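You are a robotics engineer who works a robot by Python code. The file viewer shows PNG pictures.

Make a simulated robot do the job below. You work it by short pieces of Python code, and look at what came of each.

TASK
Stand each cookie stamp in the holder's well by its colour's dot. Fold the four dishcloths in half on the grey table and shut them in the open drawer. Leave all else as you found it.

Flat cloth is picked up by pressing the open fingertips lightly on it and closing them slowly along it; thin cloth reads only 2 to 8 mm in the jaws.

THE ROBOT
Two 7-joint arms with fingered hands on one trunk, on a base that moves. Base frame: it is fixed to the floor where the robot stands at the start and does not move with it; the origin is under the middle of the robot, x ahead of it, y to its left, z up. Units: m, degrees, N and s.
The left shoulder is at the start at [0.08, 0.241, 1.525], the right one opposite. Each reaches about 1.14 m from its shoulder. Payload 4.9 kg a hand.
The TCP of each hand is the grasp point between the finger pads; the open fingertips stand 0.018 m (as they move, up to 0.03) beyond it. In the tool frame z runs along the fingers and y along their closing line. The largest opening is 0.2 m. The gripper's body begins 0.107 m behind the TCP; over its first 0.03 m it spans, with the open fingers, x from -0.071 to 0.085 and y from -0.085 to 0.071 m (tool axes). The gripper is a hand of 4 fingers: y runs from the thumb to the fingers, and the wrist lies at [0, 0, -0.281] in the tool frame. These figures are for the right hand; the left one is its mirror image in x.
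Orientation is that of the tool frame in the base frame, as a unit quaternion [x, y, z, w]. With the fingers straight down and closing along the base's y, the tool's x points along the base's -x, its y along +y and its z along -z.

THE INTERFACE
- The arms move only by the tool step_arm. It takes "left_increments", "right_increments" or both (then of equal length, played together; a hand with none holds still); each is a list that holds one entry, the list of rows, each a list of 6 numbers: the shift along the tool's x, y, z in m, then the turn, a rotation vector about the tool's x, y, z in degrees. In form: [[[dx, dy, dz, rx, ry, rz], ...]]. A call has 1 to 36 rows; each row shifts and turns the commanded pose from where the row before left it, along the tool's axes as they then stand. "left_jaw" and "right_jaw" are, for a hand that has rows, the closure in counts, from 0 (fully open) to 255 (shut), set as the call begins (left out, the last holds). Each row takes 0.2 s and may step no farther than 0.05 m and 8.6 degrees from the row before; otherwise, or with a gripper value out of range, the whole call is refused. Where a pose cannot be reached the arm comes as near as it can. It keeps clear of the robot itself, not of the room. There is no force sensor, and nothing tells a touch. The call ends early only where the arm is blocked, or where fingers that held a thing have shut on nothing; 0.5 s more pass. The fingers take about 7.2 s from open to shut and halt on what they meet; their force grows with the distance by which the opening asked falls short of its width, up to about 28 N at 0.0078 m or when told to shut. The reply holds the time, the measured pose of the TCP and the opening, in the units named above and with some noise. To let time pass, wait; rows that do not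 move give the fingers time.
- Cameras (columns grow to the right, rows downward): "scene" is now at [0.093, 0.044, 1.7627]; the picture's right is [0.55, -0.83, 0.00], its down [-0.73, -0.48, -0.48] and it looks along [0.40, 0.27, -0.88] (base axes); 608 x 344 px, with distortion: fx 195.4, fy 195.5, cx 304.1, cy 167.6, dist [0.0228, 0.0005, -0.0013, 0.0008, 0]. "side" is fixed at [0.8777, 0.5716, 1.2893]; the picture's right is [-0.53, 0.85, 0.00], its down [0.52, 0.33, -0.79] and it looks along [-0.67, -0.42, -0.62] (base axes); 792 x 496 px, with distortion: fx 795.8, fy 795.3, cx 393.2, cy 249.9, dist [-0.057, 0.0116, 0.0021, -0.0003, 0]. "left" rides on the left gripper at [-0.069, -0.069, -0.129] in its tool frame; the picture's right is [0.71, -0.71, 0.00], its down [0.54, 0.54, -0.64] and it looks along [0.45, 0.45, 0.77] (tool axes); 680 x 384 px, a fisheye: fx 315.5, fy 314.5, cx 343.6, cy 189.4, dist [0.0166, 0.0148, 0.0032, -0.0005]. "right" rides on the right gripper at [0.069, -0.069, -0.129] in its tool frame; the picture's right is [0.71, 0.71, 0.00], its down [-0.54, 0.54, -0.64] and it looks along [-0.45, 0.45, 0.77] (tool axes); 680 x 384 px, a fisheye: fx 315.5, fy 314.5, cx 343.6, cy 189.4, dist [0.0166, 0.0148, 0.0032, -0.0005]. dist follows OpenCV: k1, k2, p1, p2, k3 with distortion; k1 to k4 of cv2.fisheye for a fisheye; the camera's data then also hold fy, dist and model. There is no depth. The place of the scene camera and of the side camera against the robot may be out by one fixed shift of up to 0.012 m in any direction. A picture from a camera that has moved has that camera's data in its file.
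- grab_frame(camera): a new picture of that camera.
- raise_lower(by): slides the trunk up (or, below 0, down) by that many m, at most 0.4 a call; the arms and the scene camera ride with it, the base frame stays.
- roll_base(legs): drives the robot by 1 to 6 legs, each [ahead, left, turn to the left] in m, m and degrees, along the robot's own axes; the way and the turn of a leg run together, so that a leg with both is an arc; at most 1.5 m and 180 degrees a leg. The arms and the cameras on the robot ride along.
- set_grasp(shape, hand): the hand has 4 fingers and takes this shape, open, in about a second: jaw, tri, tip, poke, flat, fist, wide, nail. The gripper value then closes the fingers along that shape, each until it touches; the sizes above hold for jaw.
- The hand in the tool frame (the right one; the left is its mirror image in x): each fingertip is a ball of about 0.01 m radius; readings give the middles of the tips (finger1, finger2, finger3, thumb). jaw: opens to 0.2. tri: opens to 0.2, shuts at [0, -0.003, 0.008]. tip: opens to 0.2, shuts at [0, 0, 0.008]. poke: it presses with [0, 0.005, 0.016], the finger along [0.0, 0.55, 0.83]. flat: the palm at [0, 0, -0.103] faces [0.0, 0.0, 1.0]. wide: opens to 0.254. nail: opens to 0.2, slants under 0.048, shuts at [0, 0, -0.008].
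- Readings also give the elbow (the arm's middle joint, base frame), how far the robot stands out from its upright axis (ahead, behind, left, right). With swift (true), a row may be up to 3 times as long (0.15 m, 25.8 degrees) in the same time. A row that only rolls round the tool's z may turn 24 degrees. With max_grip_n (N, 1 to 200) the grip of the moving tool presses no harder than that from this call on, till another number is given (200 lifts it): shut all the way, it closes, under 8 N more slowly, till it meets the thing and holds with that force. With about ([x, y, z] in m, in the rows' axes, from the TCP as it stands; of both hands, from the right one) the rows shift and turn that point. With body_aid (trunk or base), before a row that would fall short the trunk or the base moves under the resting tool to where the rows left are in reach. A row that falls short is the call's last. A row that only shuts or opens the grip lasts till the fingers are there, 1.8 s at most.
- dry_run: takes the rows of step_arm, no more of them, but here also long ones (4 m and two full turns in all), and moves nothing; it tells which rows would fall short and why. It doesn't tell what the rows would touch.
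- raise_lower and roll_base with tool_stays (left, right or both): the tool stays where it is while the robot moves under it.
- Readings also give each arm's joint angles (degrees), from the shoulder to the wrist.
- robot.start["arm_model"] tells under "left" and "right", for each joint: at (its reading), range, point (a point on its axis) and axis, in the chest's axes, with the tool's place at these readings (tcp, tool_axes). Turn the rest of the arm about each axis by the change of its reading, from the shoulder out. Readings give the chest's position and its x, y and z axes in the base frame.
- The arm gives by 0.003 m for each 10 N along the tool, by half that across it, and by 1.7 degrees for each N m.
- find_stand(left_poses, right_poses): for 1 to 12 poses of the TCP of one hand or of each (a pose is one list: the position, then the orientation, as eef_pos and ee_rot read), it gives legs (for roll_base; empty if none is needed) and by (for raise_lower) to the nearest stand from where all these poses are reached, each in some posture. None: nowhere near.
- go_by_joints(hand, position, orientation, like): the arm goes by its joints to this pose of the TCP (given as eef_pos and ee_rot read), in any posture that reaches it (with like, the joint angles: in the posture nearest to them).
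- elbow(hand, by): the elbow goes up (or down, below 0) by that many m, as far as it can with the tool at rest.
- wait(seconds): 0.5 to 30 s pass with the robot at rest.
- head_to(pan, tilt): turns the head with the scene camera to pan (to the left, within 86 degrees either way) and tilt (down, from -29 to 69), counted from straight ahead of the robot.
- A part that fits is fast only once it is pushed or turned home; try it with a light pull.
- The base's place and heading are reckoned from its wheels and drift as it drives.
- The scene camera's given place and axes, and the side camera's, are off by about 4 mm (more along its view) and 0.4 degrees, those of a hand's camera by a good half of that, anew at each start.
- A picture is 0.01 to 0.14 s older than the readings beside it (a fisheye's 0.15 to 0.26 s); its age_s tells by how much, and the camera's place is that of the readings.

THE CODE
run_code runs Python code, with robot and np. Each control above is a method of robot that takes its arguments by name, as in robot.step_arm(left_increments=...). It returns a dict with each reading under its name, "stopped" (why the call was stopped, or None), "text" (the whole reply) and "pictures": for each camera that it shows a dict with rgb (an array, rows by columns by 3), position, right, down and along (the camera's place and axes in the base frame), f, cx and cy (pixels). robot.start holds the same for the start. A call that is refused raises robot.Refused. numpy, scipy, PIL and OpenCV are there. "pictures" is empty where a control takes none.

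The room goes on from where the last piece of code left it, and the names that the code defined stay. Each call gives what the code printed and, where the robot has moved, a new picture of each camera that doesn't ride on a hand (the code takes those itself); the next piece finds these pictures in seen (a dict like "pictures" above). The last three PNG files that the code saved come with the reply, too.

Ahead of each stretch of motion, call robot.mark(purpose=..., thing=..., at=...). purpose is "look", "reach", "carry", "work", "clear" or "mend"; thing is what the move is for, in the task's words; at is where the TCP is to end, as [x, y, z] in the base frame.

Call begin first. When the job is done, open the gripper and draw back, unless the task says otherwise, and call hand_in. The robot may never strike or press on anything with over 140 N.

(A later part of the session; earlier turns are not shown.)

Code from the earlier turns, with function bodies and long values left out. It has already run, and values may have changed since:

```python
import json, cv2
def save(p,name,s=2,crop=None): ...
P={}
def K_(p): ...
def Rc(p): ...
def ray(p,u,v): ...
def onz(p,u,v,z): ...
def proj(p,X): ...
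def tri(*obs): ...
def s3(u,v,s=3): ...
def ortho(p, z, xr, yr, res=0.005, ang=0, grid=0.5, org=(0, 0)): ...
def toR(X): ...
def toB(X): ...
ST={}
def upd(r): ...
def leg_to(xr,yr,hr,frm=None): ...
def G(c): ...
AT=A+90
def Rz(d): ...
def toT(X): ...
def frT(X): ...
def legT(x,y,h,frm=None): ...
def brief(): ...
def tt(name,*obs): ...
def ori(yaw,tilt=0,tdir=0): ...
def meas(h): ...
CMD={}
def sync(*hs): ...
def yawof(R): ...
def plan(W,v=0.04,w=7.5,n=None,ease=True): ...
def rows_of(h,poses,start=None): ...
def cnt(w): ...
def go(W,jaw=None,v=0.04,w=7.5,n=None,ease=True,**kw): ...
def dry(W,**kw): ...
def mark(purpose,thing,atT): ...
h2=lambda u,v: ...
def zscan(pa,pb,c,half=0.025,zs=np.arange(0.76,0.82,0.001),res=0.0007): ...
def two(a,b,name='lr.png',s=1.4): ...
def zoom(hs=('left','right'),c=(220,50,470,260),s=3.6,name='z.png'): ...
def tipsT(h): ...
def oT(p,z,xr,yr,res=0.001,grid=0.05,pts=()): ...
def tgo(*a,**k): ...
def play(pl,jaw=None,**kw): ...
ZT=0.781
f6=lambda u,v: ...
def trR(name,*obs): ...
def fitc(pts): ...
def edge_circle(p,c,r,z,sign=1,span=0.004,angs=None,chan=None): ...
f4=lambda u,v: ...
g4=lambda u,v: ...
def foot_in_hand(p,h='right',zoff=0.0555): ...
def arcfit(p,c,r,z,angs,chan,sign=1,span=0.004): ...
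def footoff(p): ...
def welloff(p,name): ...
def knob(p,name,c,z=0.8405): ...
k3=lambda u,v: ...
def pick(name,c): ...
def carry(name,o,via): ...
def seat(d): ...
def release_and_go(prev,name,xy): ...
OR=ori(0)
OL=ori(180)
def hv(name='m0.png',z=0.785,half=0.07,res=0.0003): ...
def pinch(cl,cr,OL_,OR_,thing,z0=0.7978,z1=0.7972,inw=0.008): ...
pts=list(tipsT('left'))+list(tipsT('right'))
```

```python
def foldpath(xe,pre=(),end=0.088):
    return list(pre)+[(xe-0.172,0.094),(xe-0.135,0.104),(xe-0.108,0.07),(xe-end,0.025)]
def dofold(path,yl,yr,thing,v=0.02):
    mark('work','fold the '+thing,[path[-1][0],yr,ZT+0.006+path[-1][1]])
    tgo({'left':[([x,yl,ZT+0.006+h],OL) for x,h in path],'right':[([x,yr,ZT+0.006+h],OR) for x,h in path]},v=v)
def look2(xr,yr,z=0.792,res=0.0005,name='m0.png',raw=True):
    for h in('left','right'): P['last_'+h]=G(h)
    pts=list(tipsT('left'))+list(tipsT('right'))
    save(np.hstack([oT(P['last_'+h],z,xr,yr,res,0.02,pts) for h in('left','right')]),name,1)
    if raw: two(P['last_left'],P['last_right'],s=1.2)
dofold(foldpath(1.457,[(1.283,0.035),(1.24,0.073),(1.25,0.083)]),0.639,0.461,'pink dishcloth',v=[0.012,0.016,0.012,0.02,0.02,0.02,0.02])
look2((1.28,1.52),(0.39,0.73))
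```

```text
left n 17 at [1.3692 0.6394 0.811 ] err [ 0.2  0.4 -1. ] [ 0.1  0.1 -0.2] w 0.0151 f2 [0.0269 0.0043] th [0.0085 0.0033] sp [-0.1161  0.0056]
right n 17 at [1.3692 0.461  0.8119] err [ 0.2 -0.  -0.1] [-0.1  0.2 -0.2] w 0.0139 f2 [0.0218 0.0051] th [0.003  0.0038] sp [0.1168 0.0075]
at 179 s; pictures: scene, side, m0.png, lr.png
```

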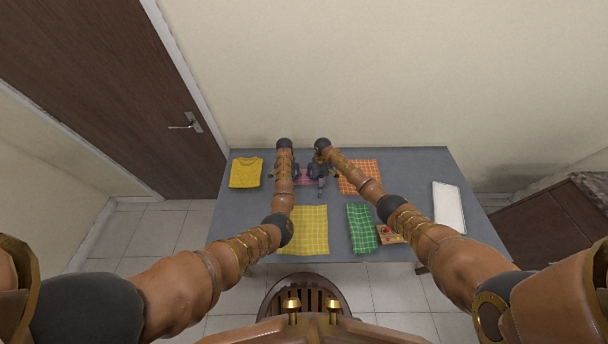

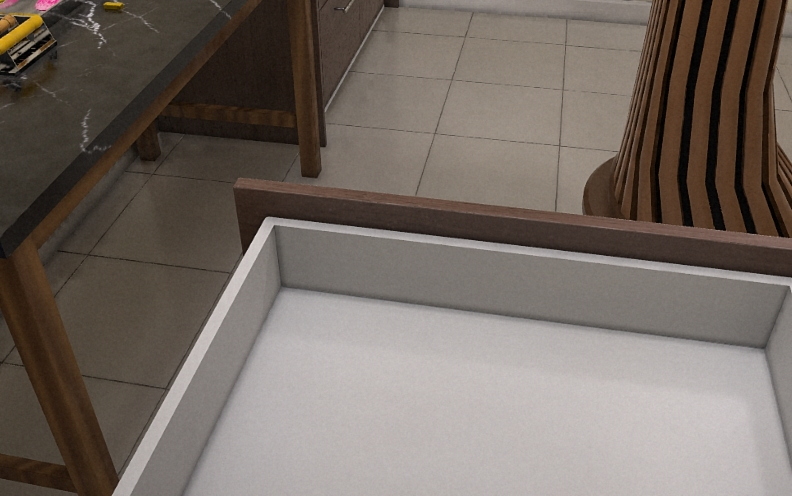

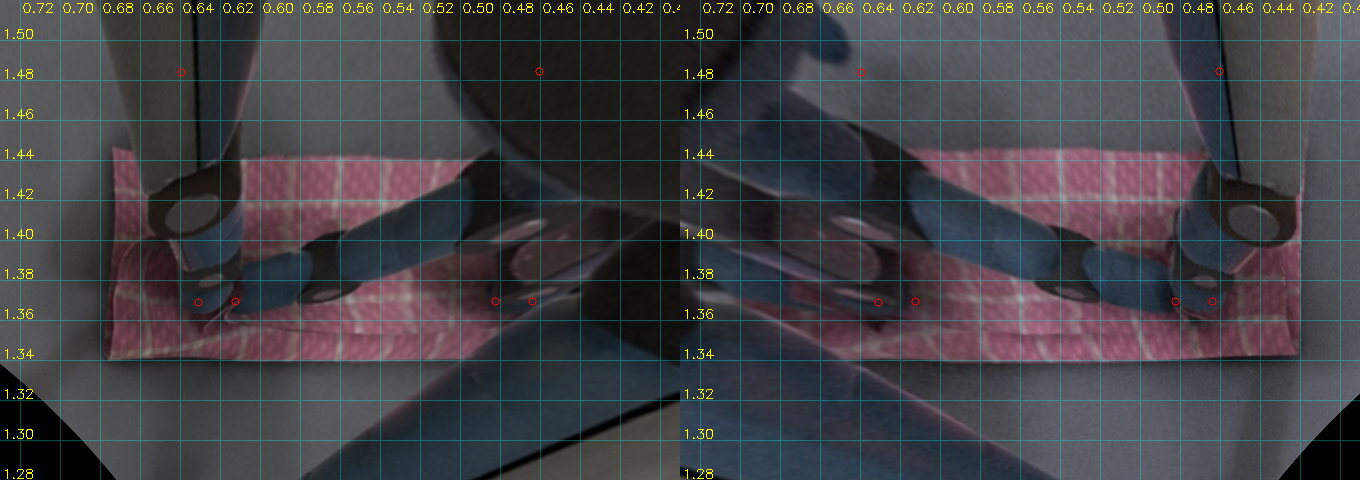

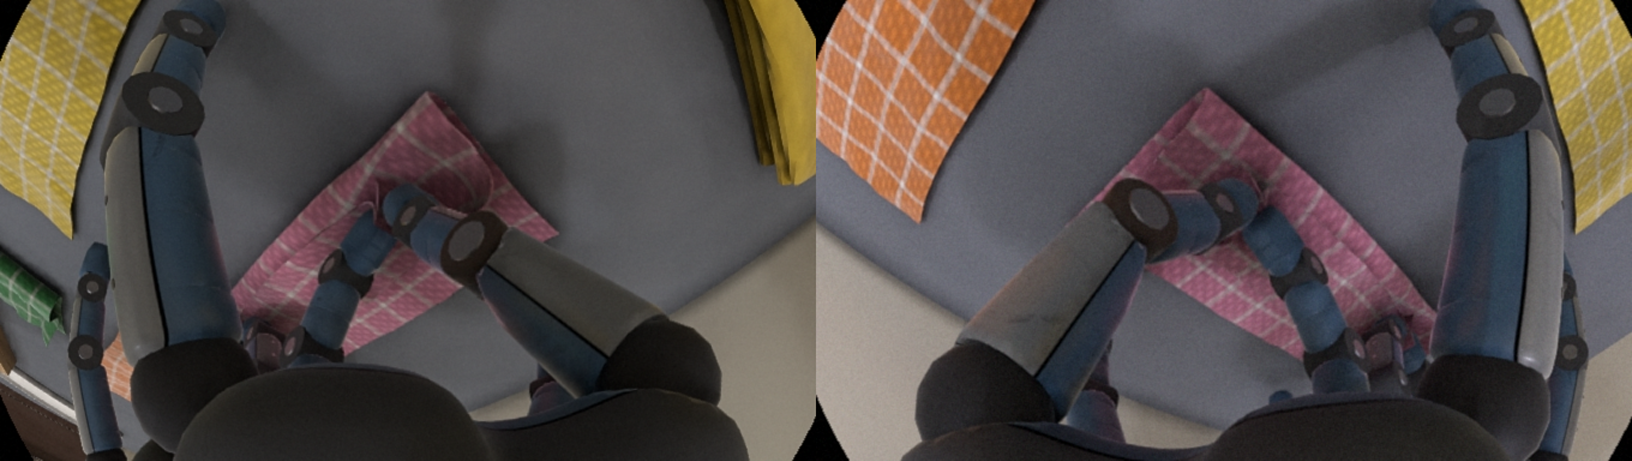

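```python
def letgo(thing,w=0.058,top=0.90,dx=0.0):
    pl,pr=CMD['left'][0],CMD['right'][0]; u=(pl-pr)/np.linalg.norm(pl-pr); Rl,Rr=CMD['left'][1],CMD['right'][1]
    st=[(0.005,pl[2]+0.008),(0.013,pl[2]+0.038),(0.018,top)]
    mark('clear',thing,[pr[0],pr[1],top])
    tgo({'left':[([*(pl+u*a_)[:2],z],Rl) for a_,z in st],'right':[([*(pr-u*a_)[:2],z],Rr) for a_,z in st]},v=[0.003,0.012,0.025],jaw={'left':w,'right':w})
letgo('pink dishcloth')
look2((1.28,1.52),(0.39,0.73),z=0.79)
```

```text
left n 10 at [1.3693 0.6568 0.8987] err [ 0.3 -0.2 -1.3] [ 0.1  0.1 -0.2] w 0.0569 f2 [0.0388 0.0084] th [-0.0389  0.0091] sp [-0.1467 -0.0126]
right n 10 at [1.3692 0.4439 0.8994] err [ 0.2  0.9 -0.6] [-0.1  0.1 -0.2] w 0.06 f2 [0.0391 0.0087] th [-0.0391  0.0079] sp [ 0.1449 -0.0132]
at 182 s; pictures: scene, side, m0.png, lr.png
```

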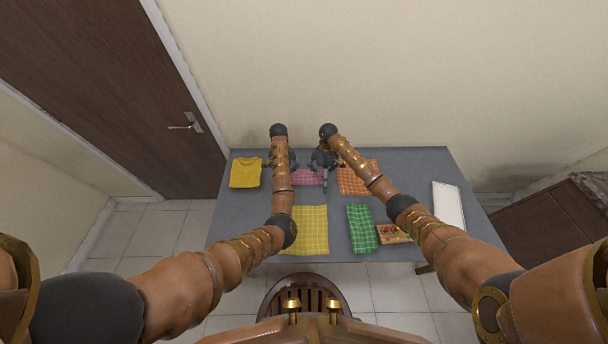

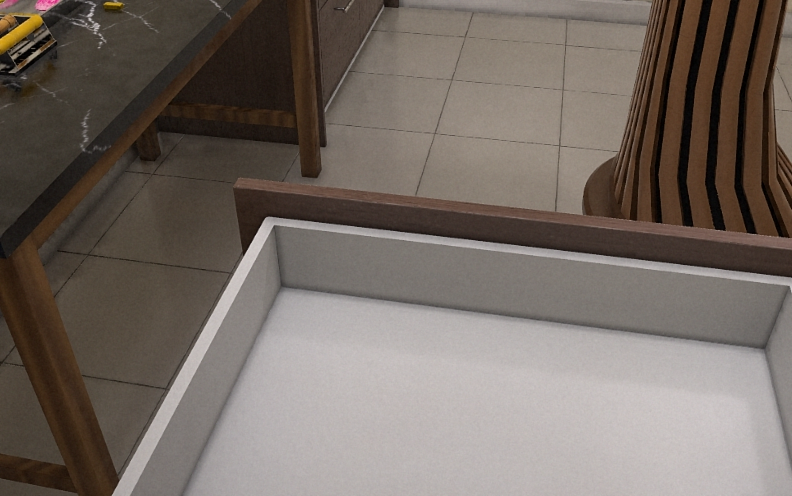

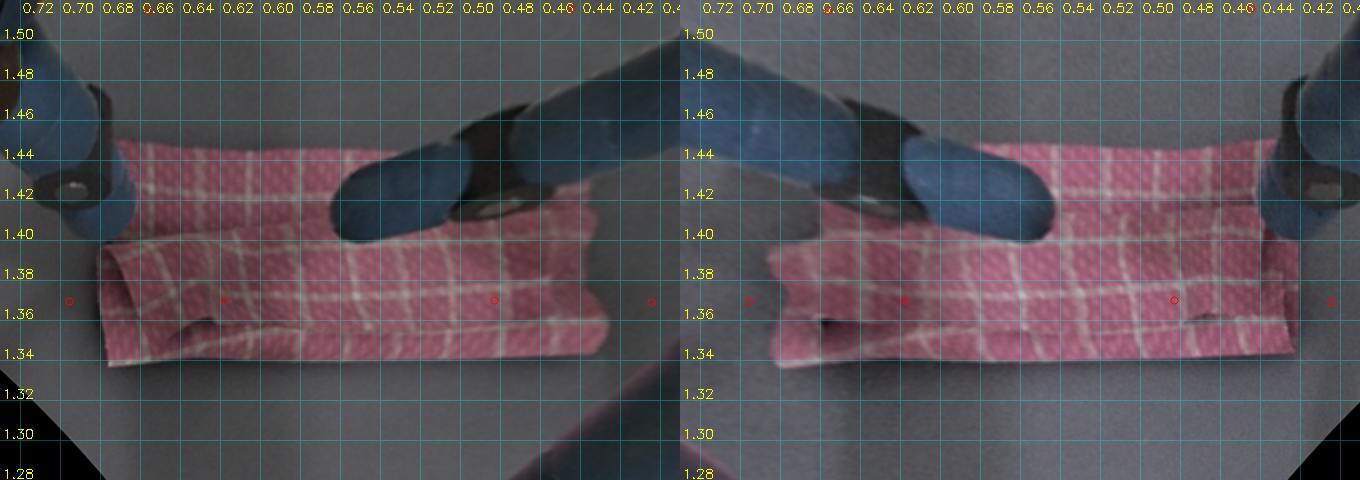

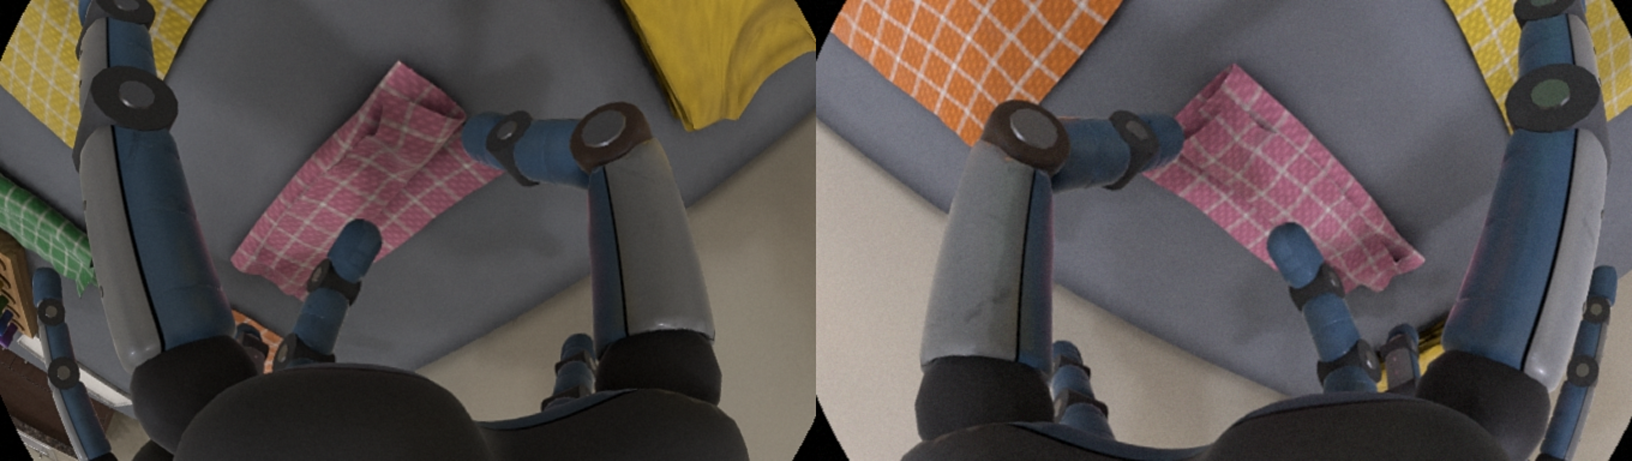

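```python
La,Ra=P['last_left'],P['last_right']
def zscan2(pa,pb,c,hx=0.006,hy=0.035,zs=np.arange(0.778,0.83,0.001),res=0.0005):
    sc=[]
    for z in zs:
        a_,b_=[ortho(p,z,(c[0]-hx,c[0]+hx),(c[1]-hy,c[1]+hy),res,AT,0)[...,1].astype(np.float32) for p in (pa,pb)]
        a_-=cv2.GaussianBlur(a_,(0,0),10); b_-=cv2.GaussianBlur(b_,(0,0),10)
        a_-=a_.mean(1,keepdims=True); b_-=b_.mean(1,keepdims=True)
        sc.append((a_*b_).sum()/np.sqrt((a_**2).sum()*(b_**2).sum()+1e-9))
    sc=np.array(sc); pk=[i for i in range(1,len(zs)-1) if sc[i]>sc[i-1] and sc[i]>=sc[i+1]]
    return [(round(float(zs[i]),3),round(float(sc[i]),2)) for i in sorted(pk,key=lambda i:-sc[i])[:3]]
for x in (1.342,1.35,1.358,1.366,1.378,1.388): print(x,[zscan2(La,Ra,(x,y),hx=0.004) for y in (0.51,0.555,0.60)])
zoom(c=(150,30,490,270),s=2.8)
```

```text
1.342 [[(0.784, 0.73), (0.802, 0.53), (0.818, 0.38)], [(0.785, 0.49), (0.803, 0.3), (0.818, 0.22)], [(0.787, 0.59), (0.78, 0.4), (0.805, -0.02)]]
1.35 [[(0.786, 0.69), (0.804, 0.46), (0.794, 0.24)], [(0.787, 0.37), (0.804, 0.31), (0.796, 0.13)], [(0.792, 0.64), (0.825, 0.09), (0.808, 0.04)]]
1.358 [[(0.821, 0.44), (0.788, 0.36), (0.806, 0.36)], [(0.81, 0.54), (0.792, 0.33), (0.822, 0.23)], [(0.793, 0.61), (0.824, 0.43), (0.802, 0.33)]]
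1.366 [[(0.807, 0.53), (0.79, 0.53), (0.815, 0.21)], [(0.809, 0.45), (0.792, 0.42), (0.823, 0.24)], [(0.792, 0.63), (0.798, 0.32), (0.801, 0.31)]]
1.378 [[(0.792, 0.61), (0.823, 0.52), (0.809, 0.51)], [(0.795, 0.52), (0.811, 0.51), (0.823, 0.41)], [(0.823, 0.37), (0.793, 0.22), (0.781, 0.22)]]
1.388 [[(0.808, 0.6), (0.793, 0.59), (0.822, 0.47)], [(0.795, 0.55), (0.81, 0.14), (0.787, 0.09)], [(0.799, 0.27), (0.794, 0.2), (0.816, 0.19)]]
at 182 s; pictures: z.png
```

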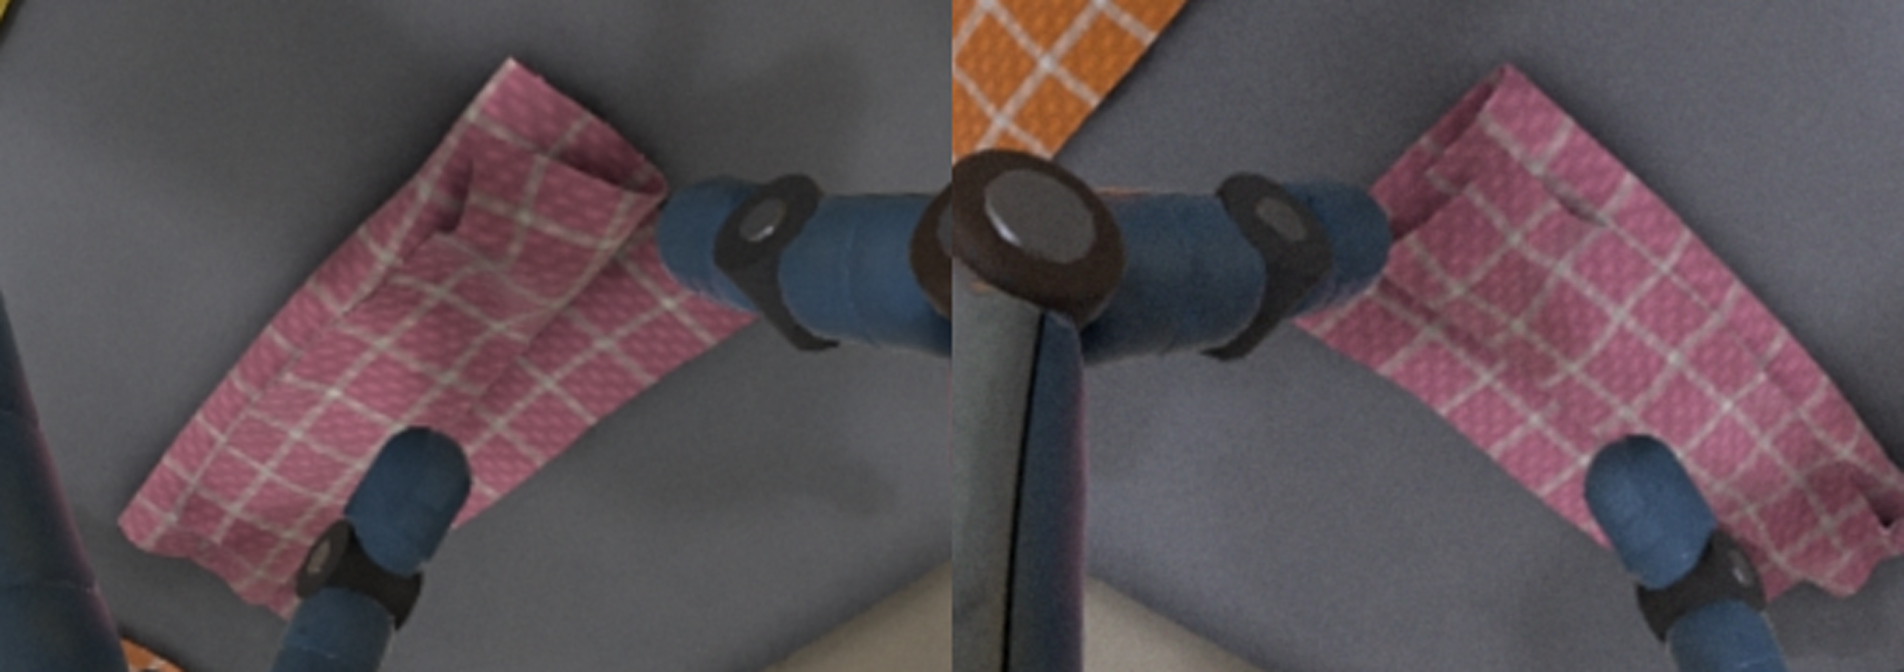

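```python
mark('mend','fold the pink dishcloth',[1.40,0.478,0.806])
pa=[(1.342,0.83),(1.342,0.806),(1.40,0.806)]
tgo({'left':[([x,0.636,z+0.0005],OL) for x,z in pa],'right':[([x,0.477,z],OR) for x,z in pa]},v=[0.02,0.01,0.01],jaw={'left':0.032,'right':0.032})
look2((1.28,1.52),(0.39,0.73),z=0.79)
```

```text
left n 14 at [1.4007 0.6366 0.8053] err [ 0.7  0.6 -1.2] [ 0.1  0.1 -0.2] w 0.0319 f2 [0.0242 0.0074] th [-0.0254  0.0078] sp [-0.1467 -0.0126]
right n 14 at [1.4    0.478  0.8051] err [-0.   1.  -0.9] [-0.1  0.2 -0.2] w 0.0314 f2 [0.0253 0.0079] th [-0.0252  0.0074] sp [ 0.1463 -0.0136]
at 186 s; pictures: scene, side, m0.png, lr.png
```

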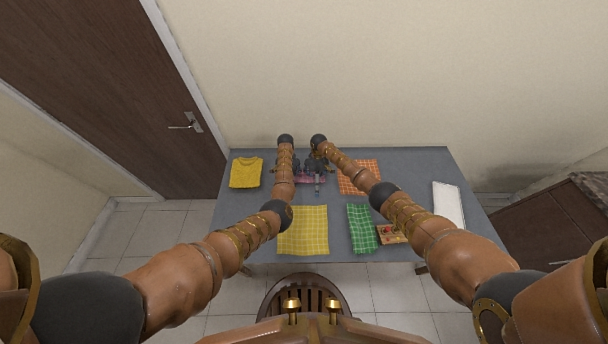

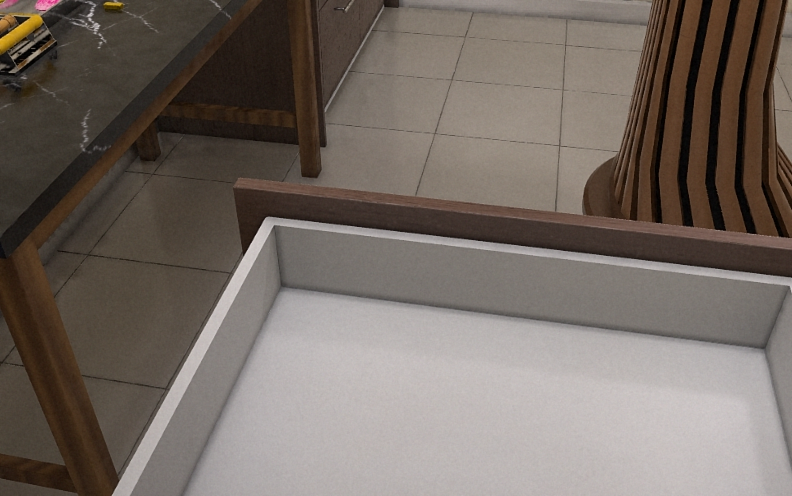

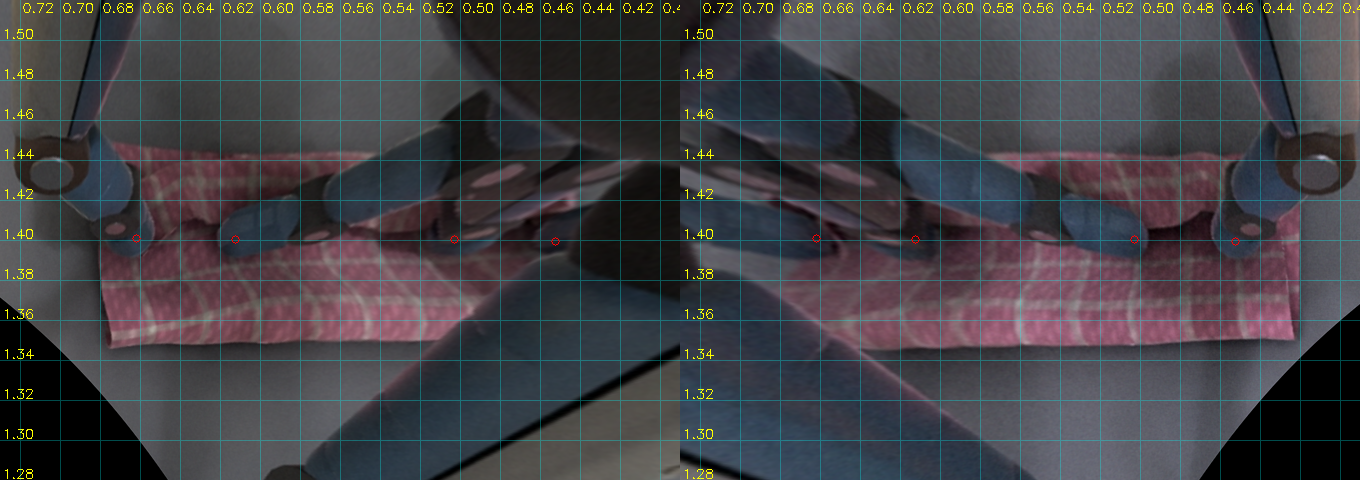

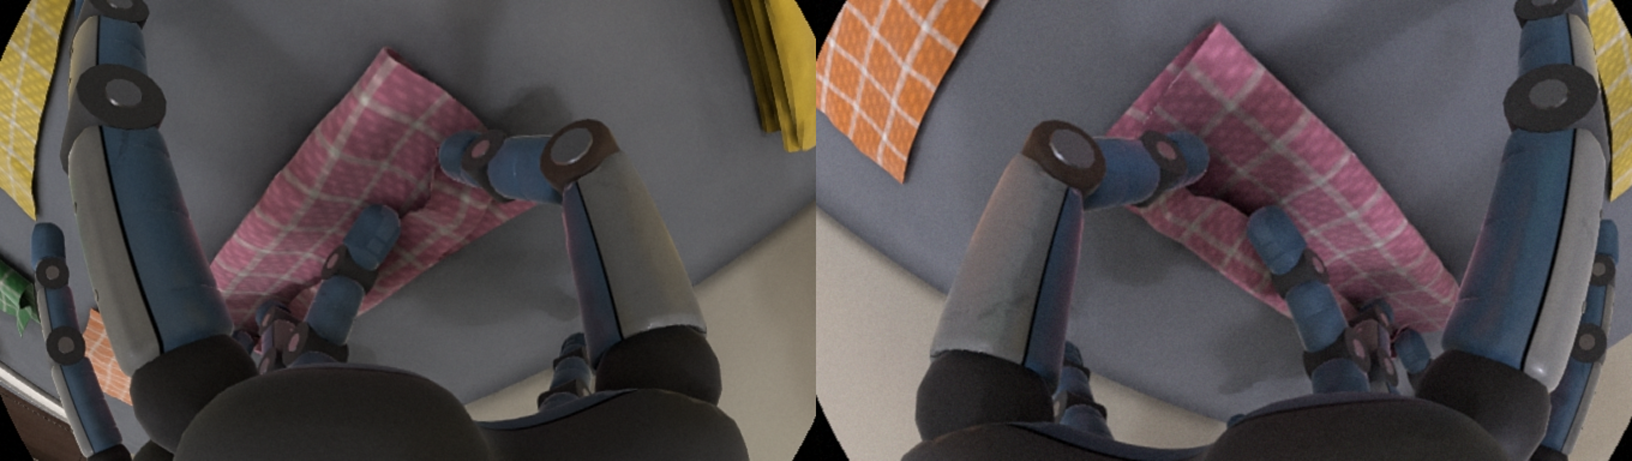

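```python
pa=[(1.425,0.810),(1.445,0.82),(1.44,0.86),(1.40,0.90)]
tgo({'left':[([x,0.636,z+0.0005],OL) for x,z in pa],'right':[([x,0.477,z],OR) for x,z in pa]},v=[0.008,0.008,0.02,0.03],jaw={'left':0.058,'right':0.058})
look2((1.28,1.52),(0.39,0.73),z=0.786)
```

```text
left n 12 at [1.4007 0.6416 0.8985] err [ 0.7  5.6 -2. ] [-1.1 -0.   0.3] w 0.0581 f2 [0.0387 0.0082] th [-0.0391  0.008 ] sp [-0.1467 -0.0126]
right n 12 at [1.4008 0.4717 0.8988] err [ 0.8 -5.3 -1.2] [ 0.9 -0.1 -0.3] w 0.0578 f2 [0.0391 0.0079] th [-0.0391  0.0084] sp [ 0.1463 -0.0136]
at 189 s; pictures: scene, side, m0.png, lr.png
```

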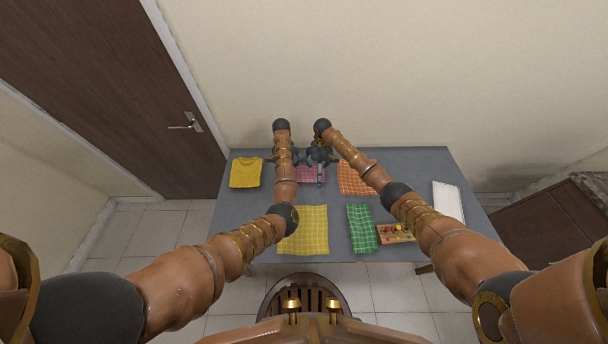

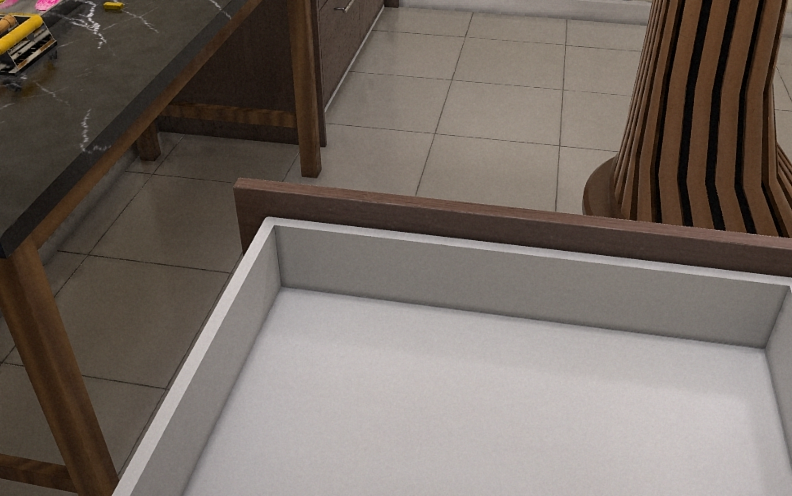

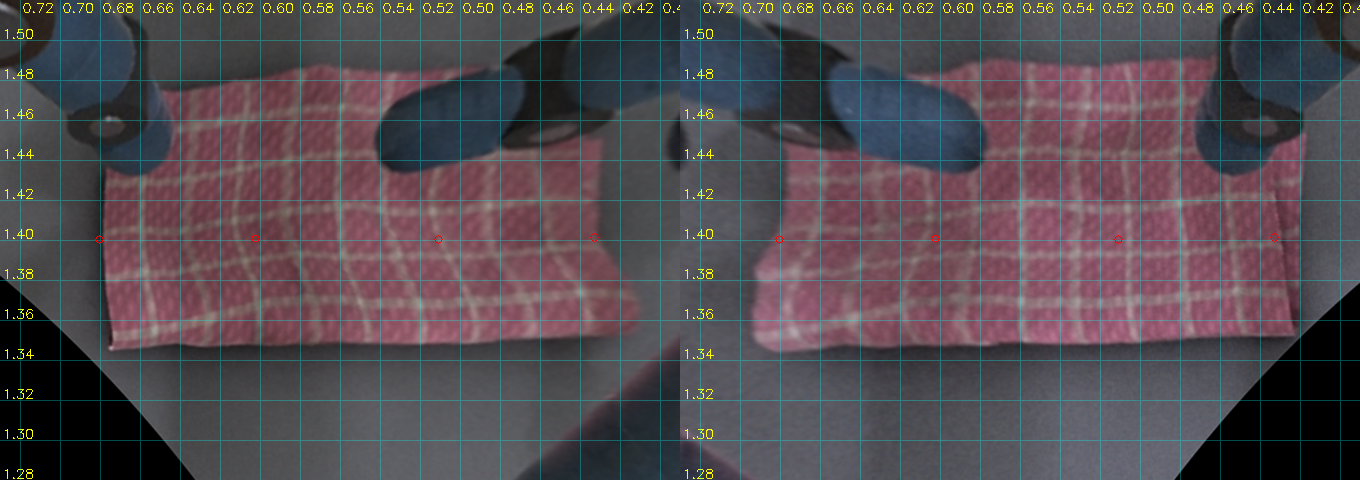

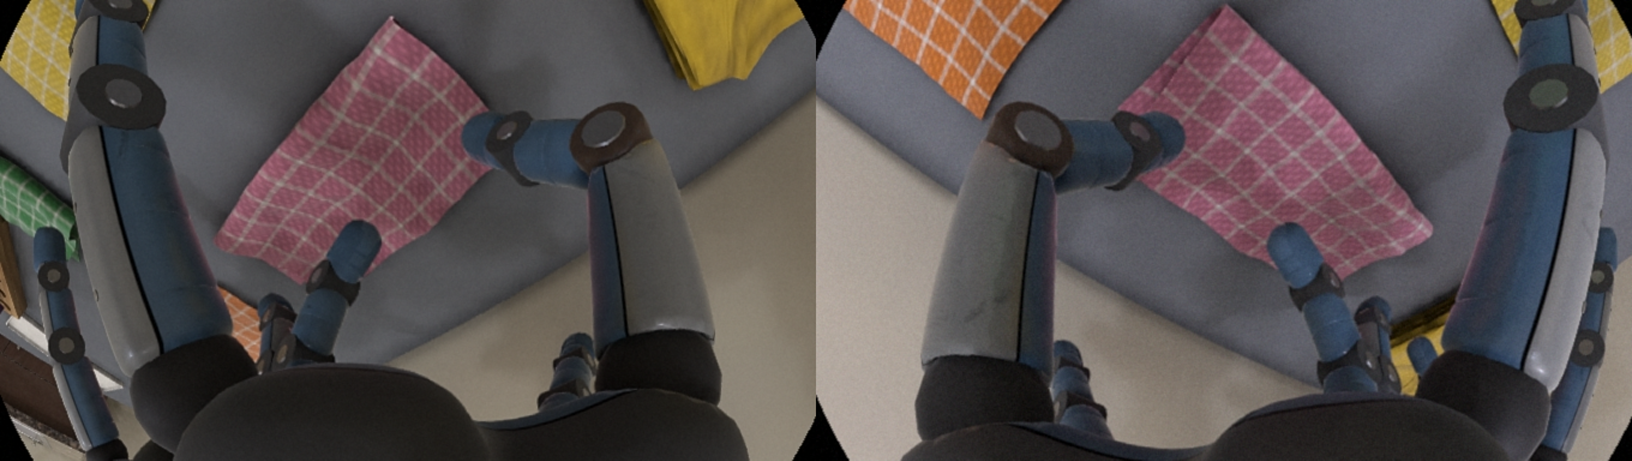

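```python
mark('mend','fold the pink dishcloth',[1.37,0.470,0.804])
pa=[(1.40,0.85),(1.40,0.815),(1.40,0.8038),(1.371,0.8038)]
tgo({'left':[([x,0.643,z+0.0003],OL) for x,z in pa],'right':[([x,0.469,z],OR) for x,z in pa]},v=[0.02,0.018,0.006,0.006],jaw={'left':0.032,'right':0.032})
look2((1.28,1.52),(0.39,0.73),z=0.786)
```

```text
left n 13 at [1.3708 0.6434 0.8022] err [-0.2  0.4 -1.9] [ 0.1  0.1 -0.2] w 0.0322 f2 [0.0248 0.008 ] th [-0.0262  0.0082] sp [-0.1467 -0.0126]
right n 13 at [1.3703 0.4695 0.8032] err [-0.7  0.5 -0.6] [-0.1  0.1 -0.2] w 0.0326 f2 [0.0258 0.0078] th [-0.0258  0.0081] sp [ 0.1463 -0.0136]
at 192 s; pictures: scene, side, m0.png, lr.png
```

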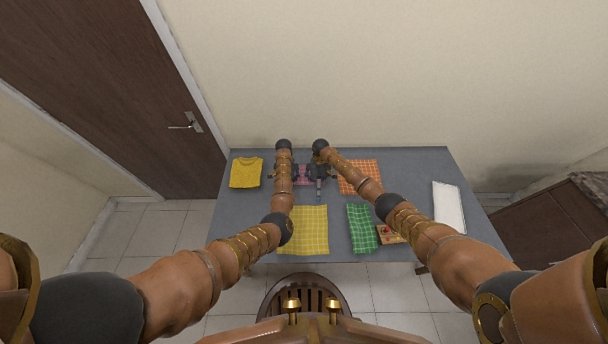

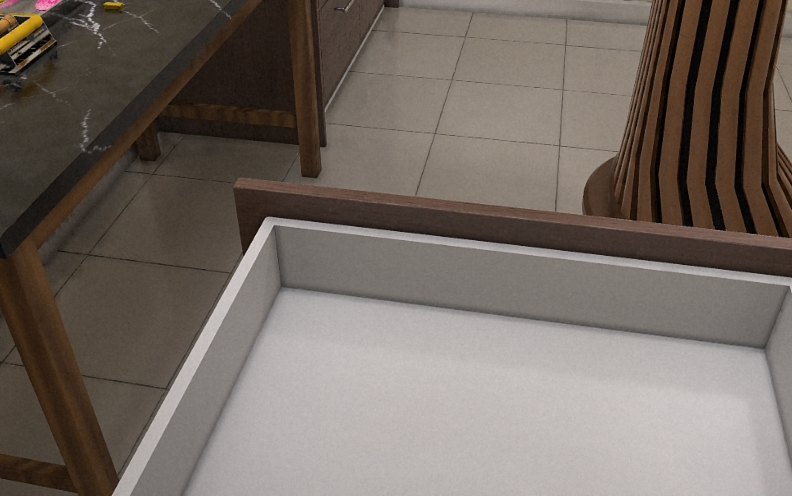

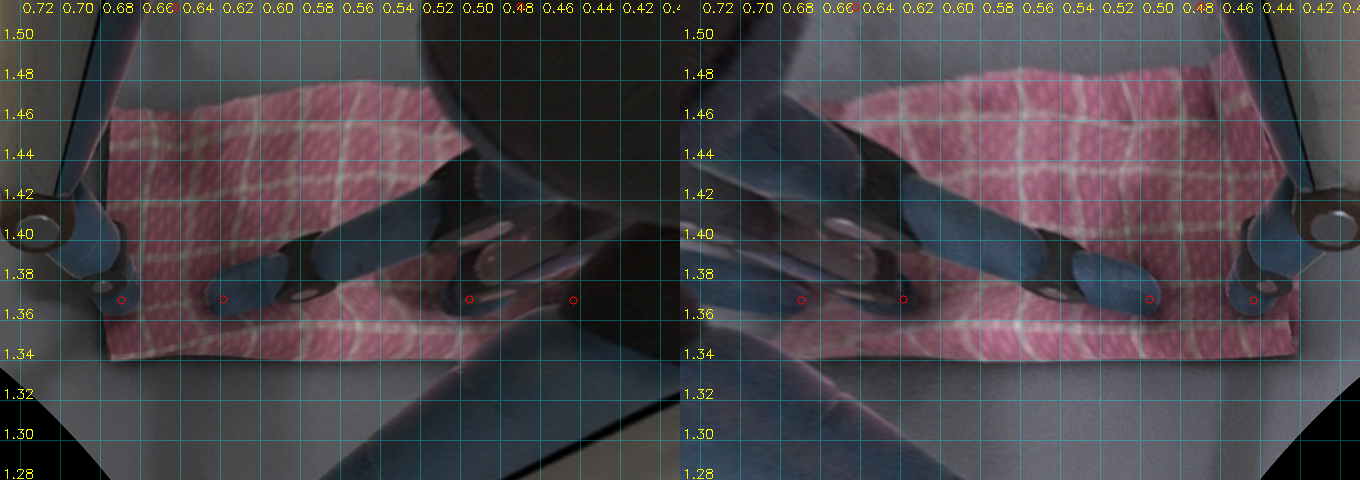

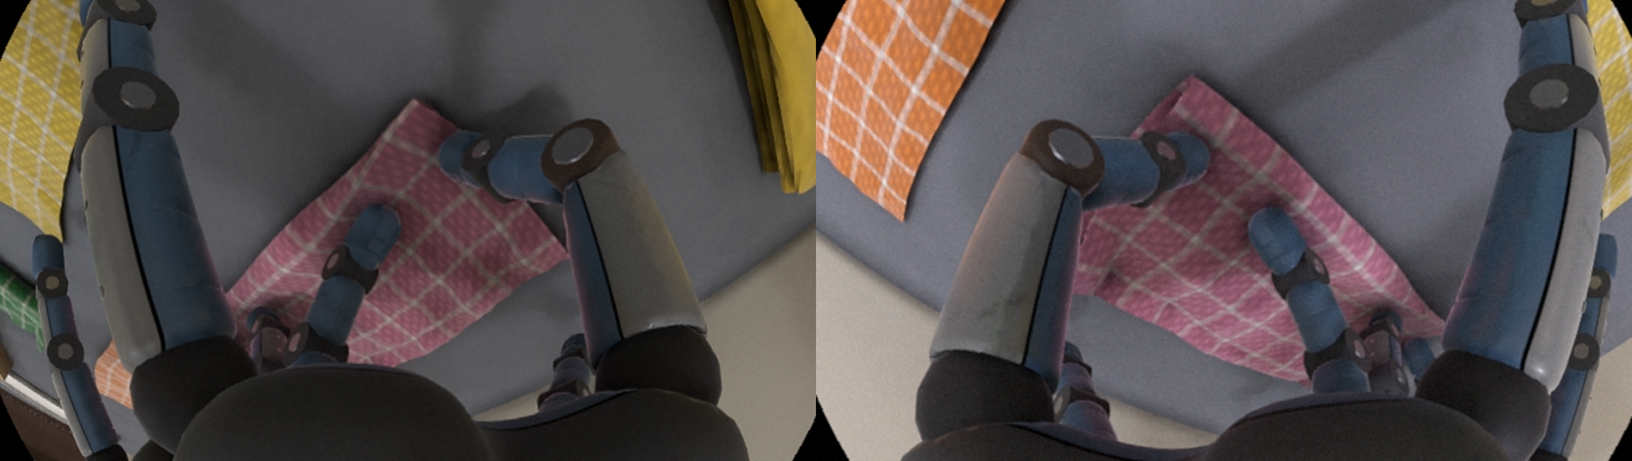

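```python
pa=[(1.378,0.818),(1.412,0.818),(1.42,0.8022),(1.39,0.8022)]
tgo({'left':[([x,0.643,z+0.0008],OL) for x,z in pa],'right':[([x,0.469,z],OR) for x,z in pa]},v=[0.012,0.018,0.008,0.006])
look2((1.28,1.52),(0.39,0.73),z=0.786,raw=False)
```

```text
left n 12 at [1.3908 0.6434 0.8022] err [ 0.8  0.4 -0.8] [ 0.1  0.1 -0.2] w 0.0322 f2 [0.0248 0.008 ] th [-0.0262  0.0082] sp [-0.1467 -0.0126]
right n 12 at [1.3904 0.4696 0.802 ] err [ 0.4  0.6 -0.2] [-0.1 -0.1 -0.2] w 0.0326 f2 [0.0258 0.0078] th [-0.0258  0.0081] sp [ 0.1463 -0.0136]
at 195 s; pictures: scene, side, m0.png
```

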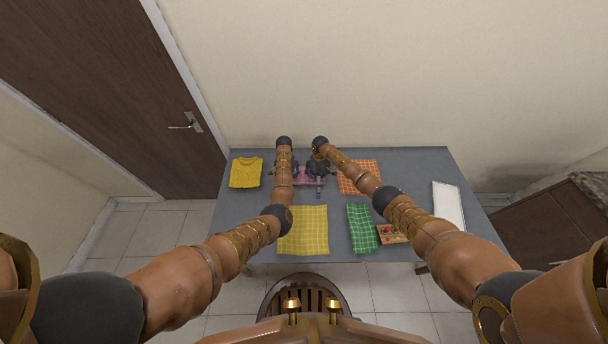

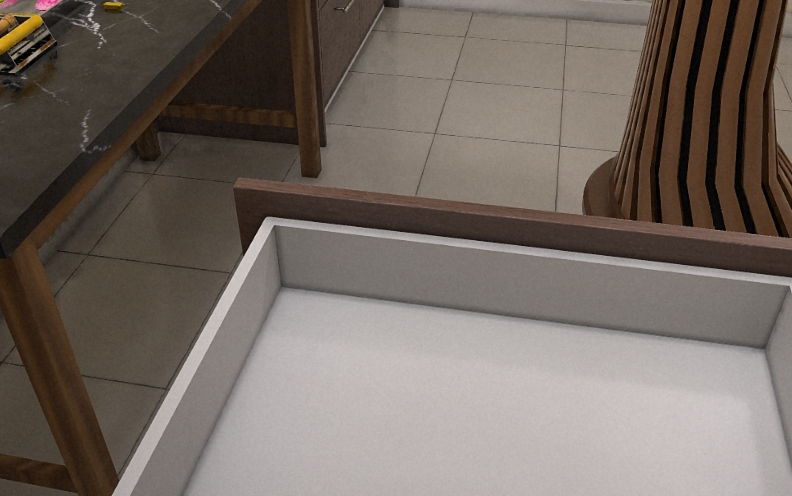

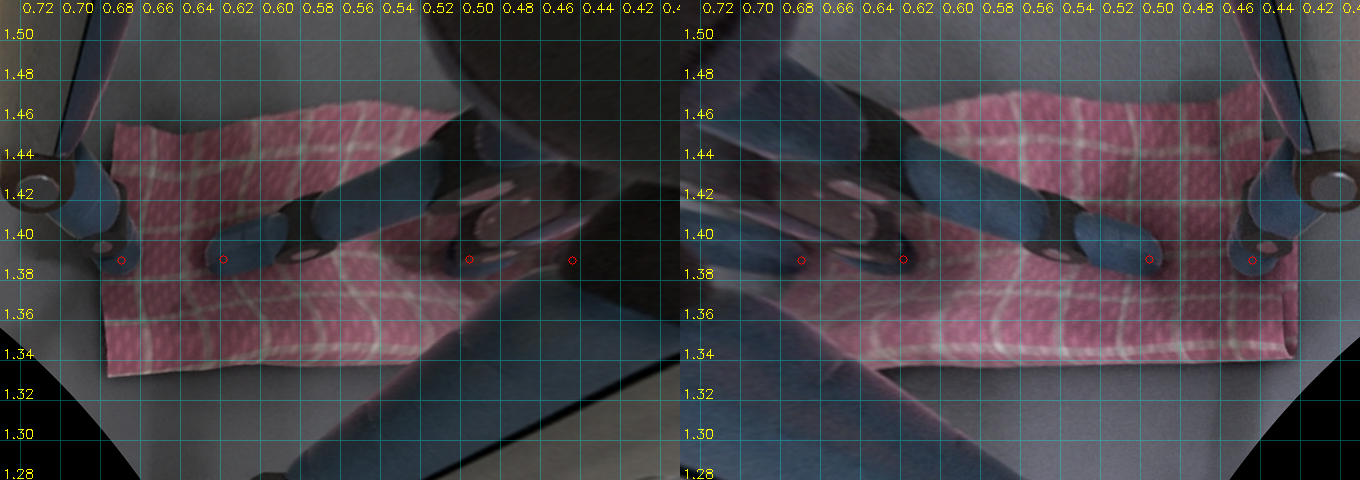

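```python
mark('reach','yellow dishcloth',[0.977,0.456,0.80])
W={'left':[([1.385,0.648,0.835],OL),([1.30,0.651,0.865],OL),([1.05,0.651,0.865],OL),([0.977,0.651,0.845],OL)],'right':[([1.385,0.463,0.835],OR),([1.30,0.456,0.865],OR),([1.05,0.456,0.865],OR),([0.977,0.456,0.845],OR)]}
dry(W)
go(W,v=[0.018,0.04,0.045,0.035],jaw={'left':0.058,'right':0.058}); brief()
hv(res=0.0002)
```

```text
13 every row is in reach
left fingertips at the last pose, as now bent (base frame): [[-0.911, 0.534, 0.857], [-0.941, 0.679, 0.836], [-1.018, 0.806, 0.857], [-0.989, 0.661, 0.836]]
right fingertips at the last pose, as now bent (base frame): [[-0.729, 0.606, 0.859], [-0.807, 0.732, 0.837], [-0.836, 0.878, 0.858], [-0.759, 0.751, 0.837]]
left n 14 at [0.9771 0.6523 0.8446] err [ 0.1  1.3 -0.4] [-0.1  0.1 -0.2] w 0.0586 f2 [0.039 0.008] th [-0.038   0.0085] sp [-0.1467 -0.0126]
right n 14 at [0.9766 0.4573 0.8452] err [-0.4  1.3  0.2] [-0.1  0.2 -0.2] w 0.0581 f2 [0.0391 0.0082] th [-0.0387  0.0076] sp [ 0.1463 -0.0136]
left T [0.9771 0.6523 0.8446] w 0.0586 tip q [-73.9, -28.2, 28.3, 122.8, 13.1, -97.4, -40.2] elbT [0.7  0.96 1.11]
right T [0.9766 0.4573 0.8452] w 0.0581 tip q [4.8, -25.2, -24.7, 122.0, -10.5, -98.9, -73.4] elbT [0.58 0.33 1.1 ]
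base T [0.658 0.543] 0.1 chest z 1.5245 t 200.0
at 200 s; pictures: scene, side, m0.png
```

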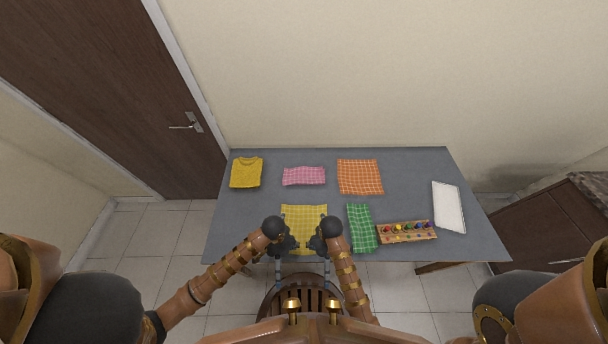

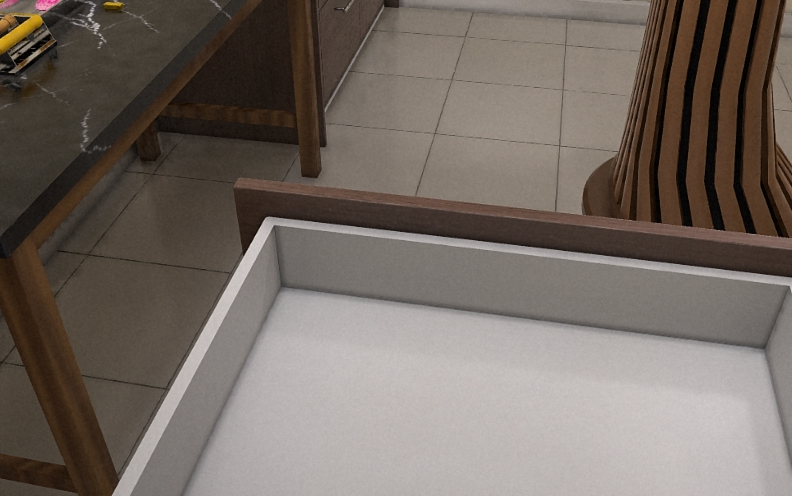

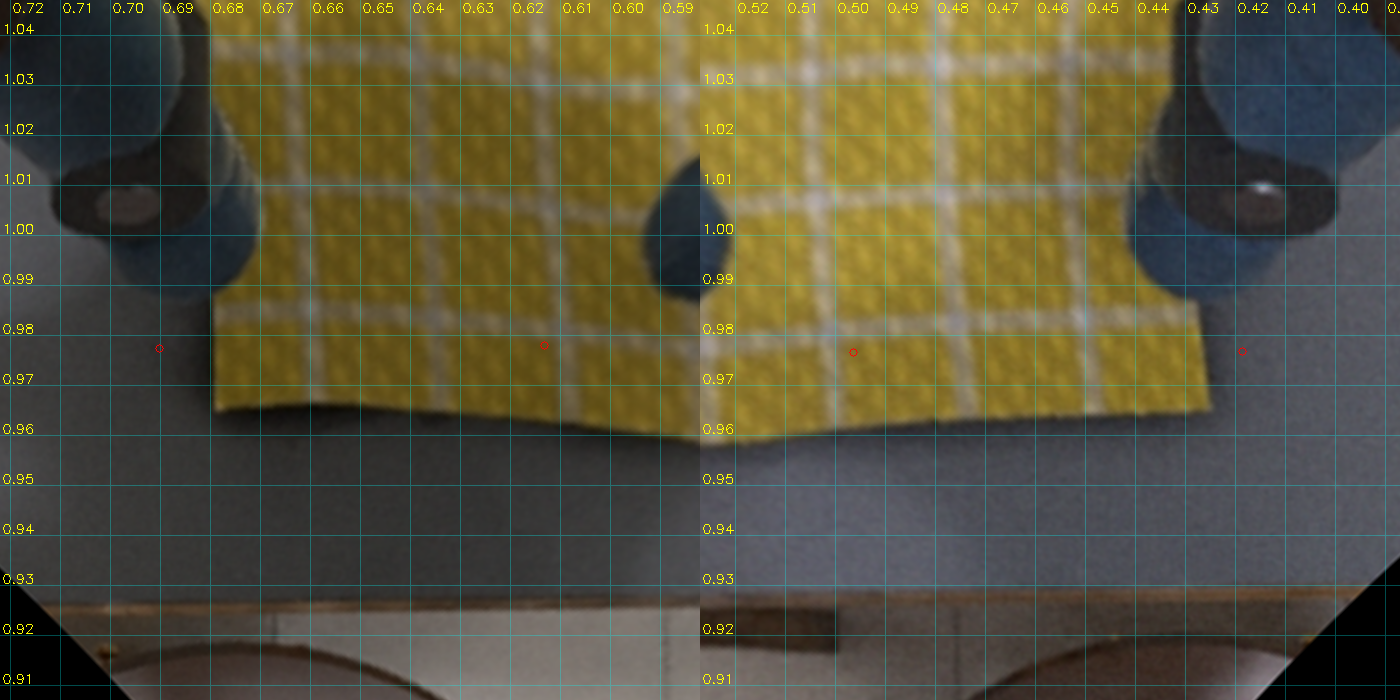

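```python
def pinch(cl,cr,OL_,OR_,thing,z0=0.7975,z1=0.7968,inw=0.010,n=13):
    cl=np.array(cl,float); cr=np.array(cr,float); u=(cr-cl)/np.linalg.norm(cr-cl)
    mark('reach',thing,[*cr,z0])
    go({'left':[([*cl,0.812],OL_),([*cl,z0],OL_)],'right':[([*cr,0.812],OR_),([*cr,z0],OR_)]},v=[0.02,0.006])
    mark('work',thing,[*(cr-u*inw),z1])
    tgo({'left':[([*(cl+u*inw),z1],OL_)],'right':[([*(cr-u*inw),z1],OR_)]},n=n,ease=False,jaw={'left':0,'right':0})
    zoom(s=3)
pinch((0.975,0.651),(0.9755,0.452),OL,OR,'yellow dishcloth')
```

```text
left n 6 at [0.9753 0.6512 0.799 ] err [0.3 0.2 1.5] [-0.2  0.  -0.2] w 0.0593 f2 [0.0378 0.0077] th [-0.038   0.0085] sp [-0.1467 -0.0126]
right n 6 at [0.9752 0.4542 0.7994] err [-0.3  2.2  1.9] [-0.1  0.1 -0.2] w 0.0588 f2 [0.0381 0.0075] th [-0.0387  0.0076] sp [ 0.1463 -0.0136]
left n 13 at [0.9746 0.6419 0.7964] err [-0.5  0.9 -0.4] [ 0.2 -0.  -0.2] w 0.0163 f2 [0.0245 0.0035] th [0.0066 0.0028] sp [-0.115   0.0059]
right n 13 at [0.9747 0.4628 0.7976] err [-0.7  0.8  0.8] [ 0.   0.2 -0.2] w 0.0127 f2 [0.0262 0.0057] th [0.0076 0.0037] sp [0.1162 0.0056]
at 207 s; pictures: scene, side, z.png
```

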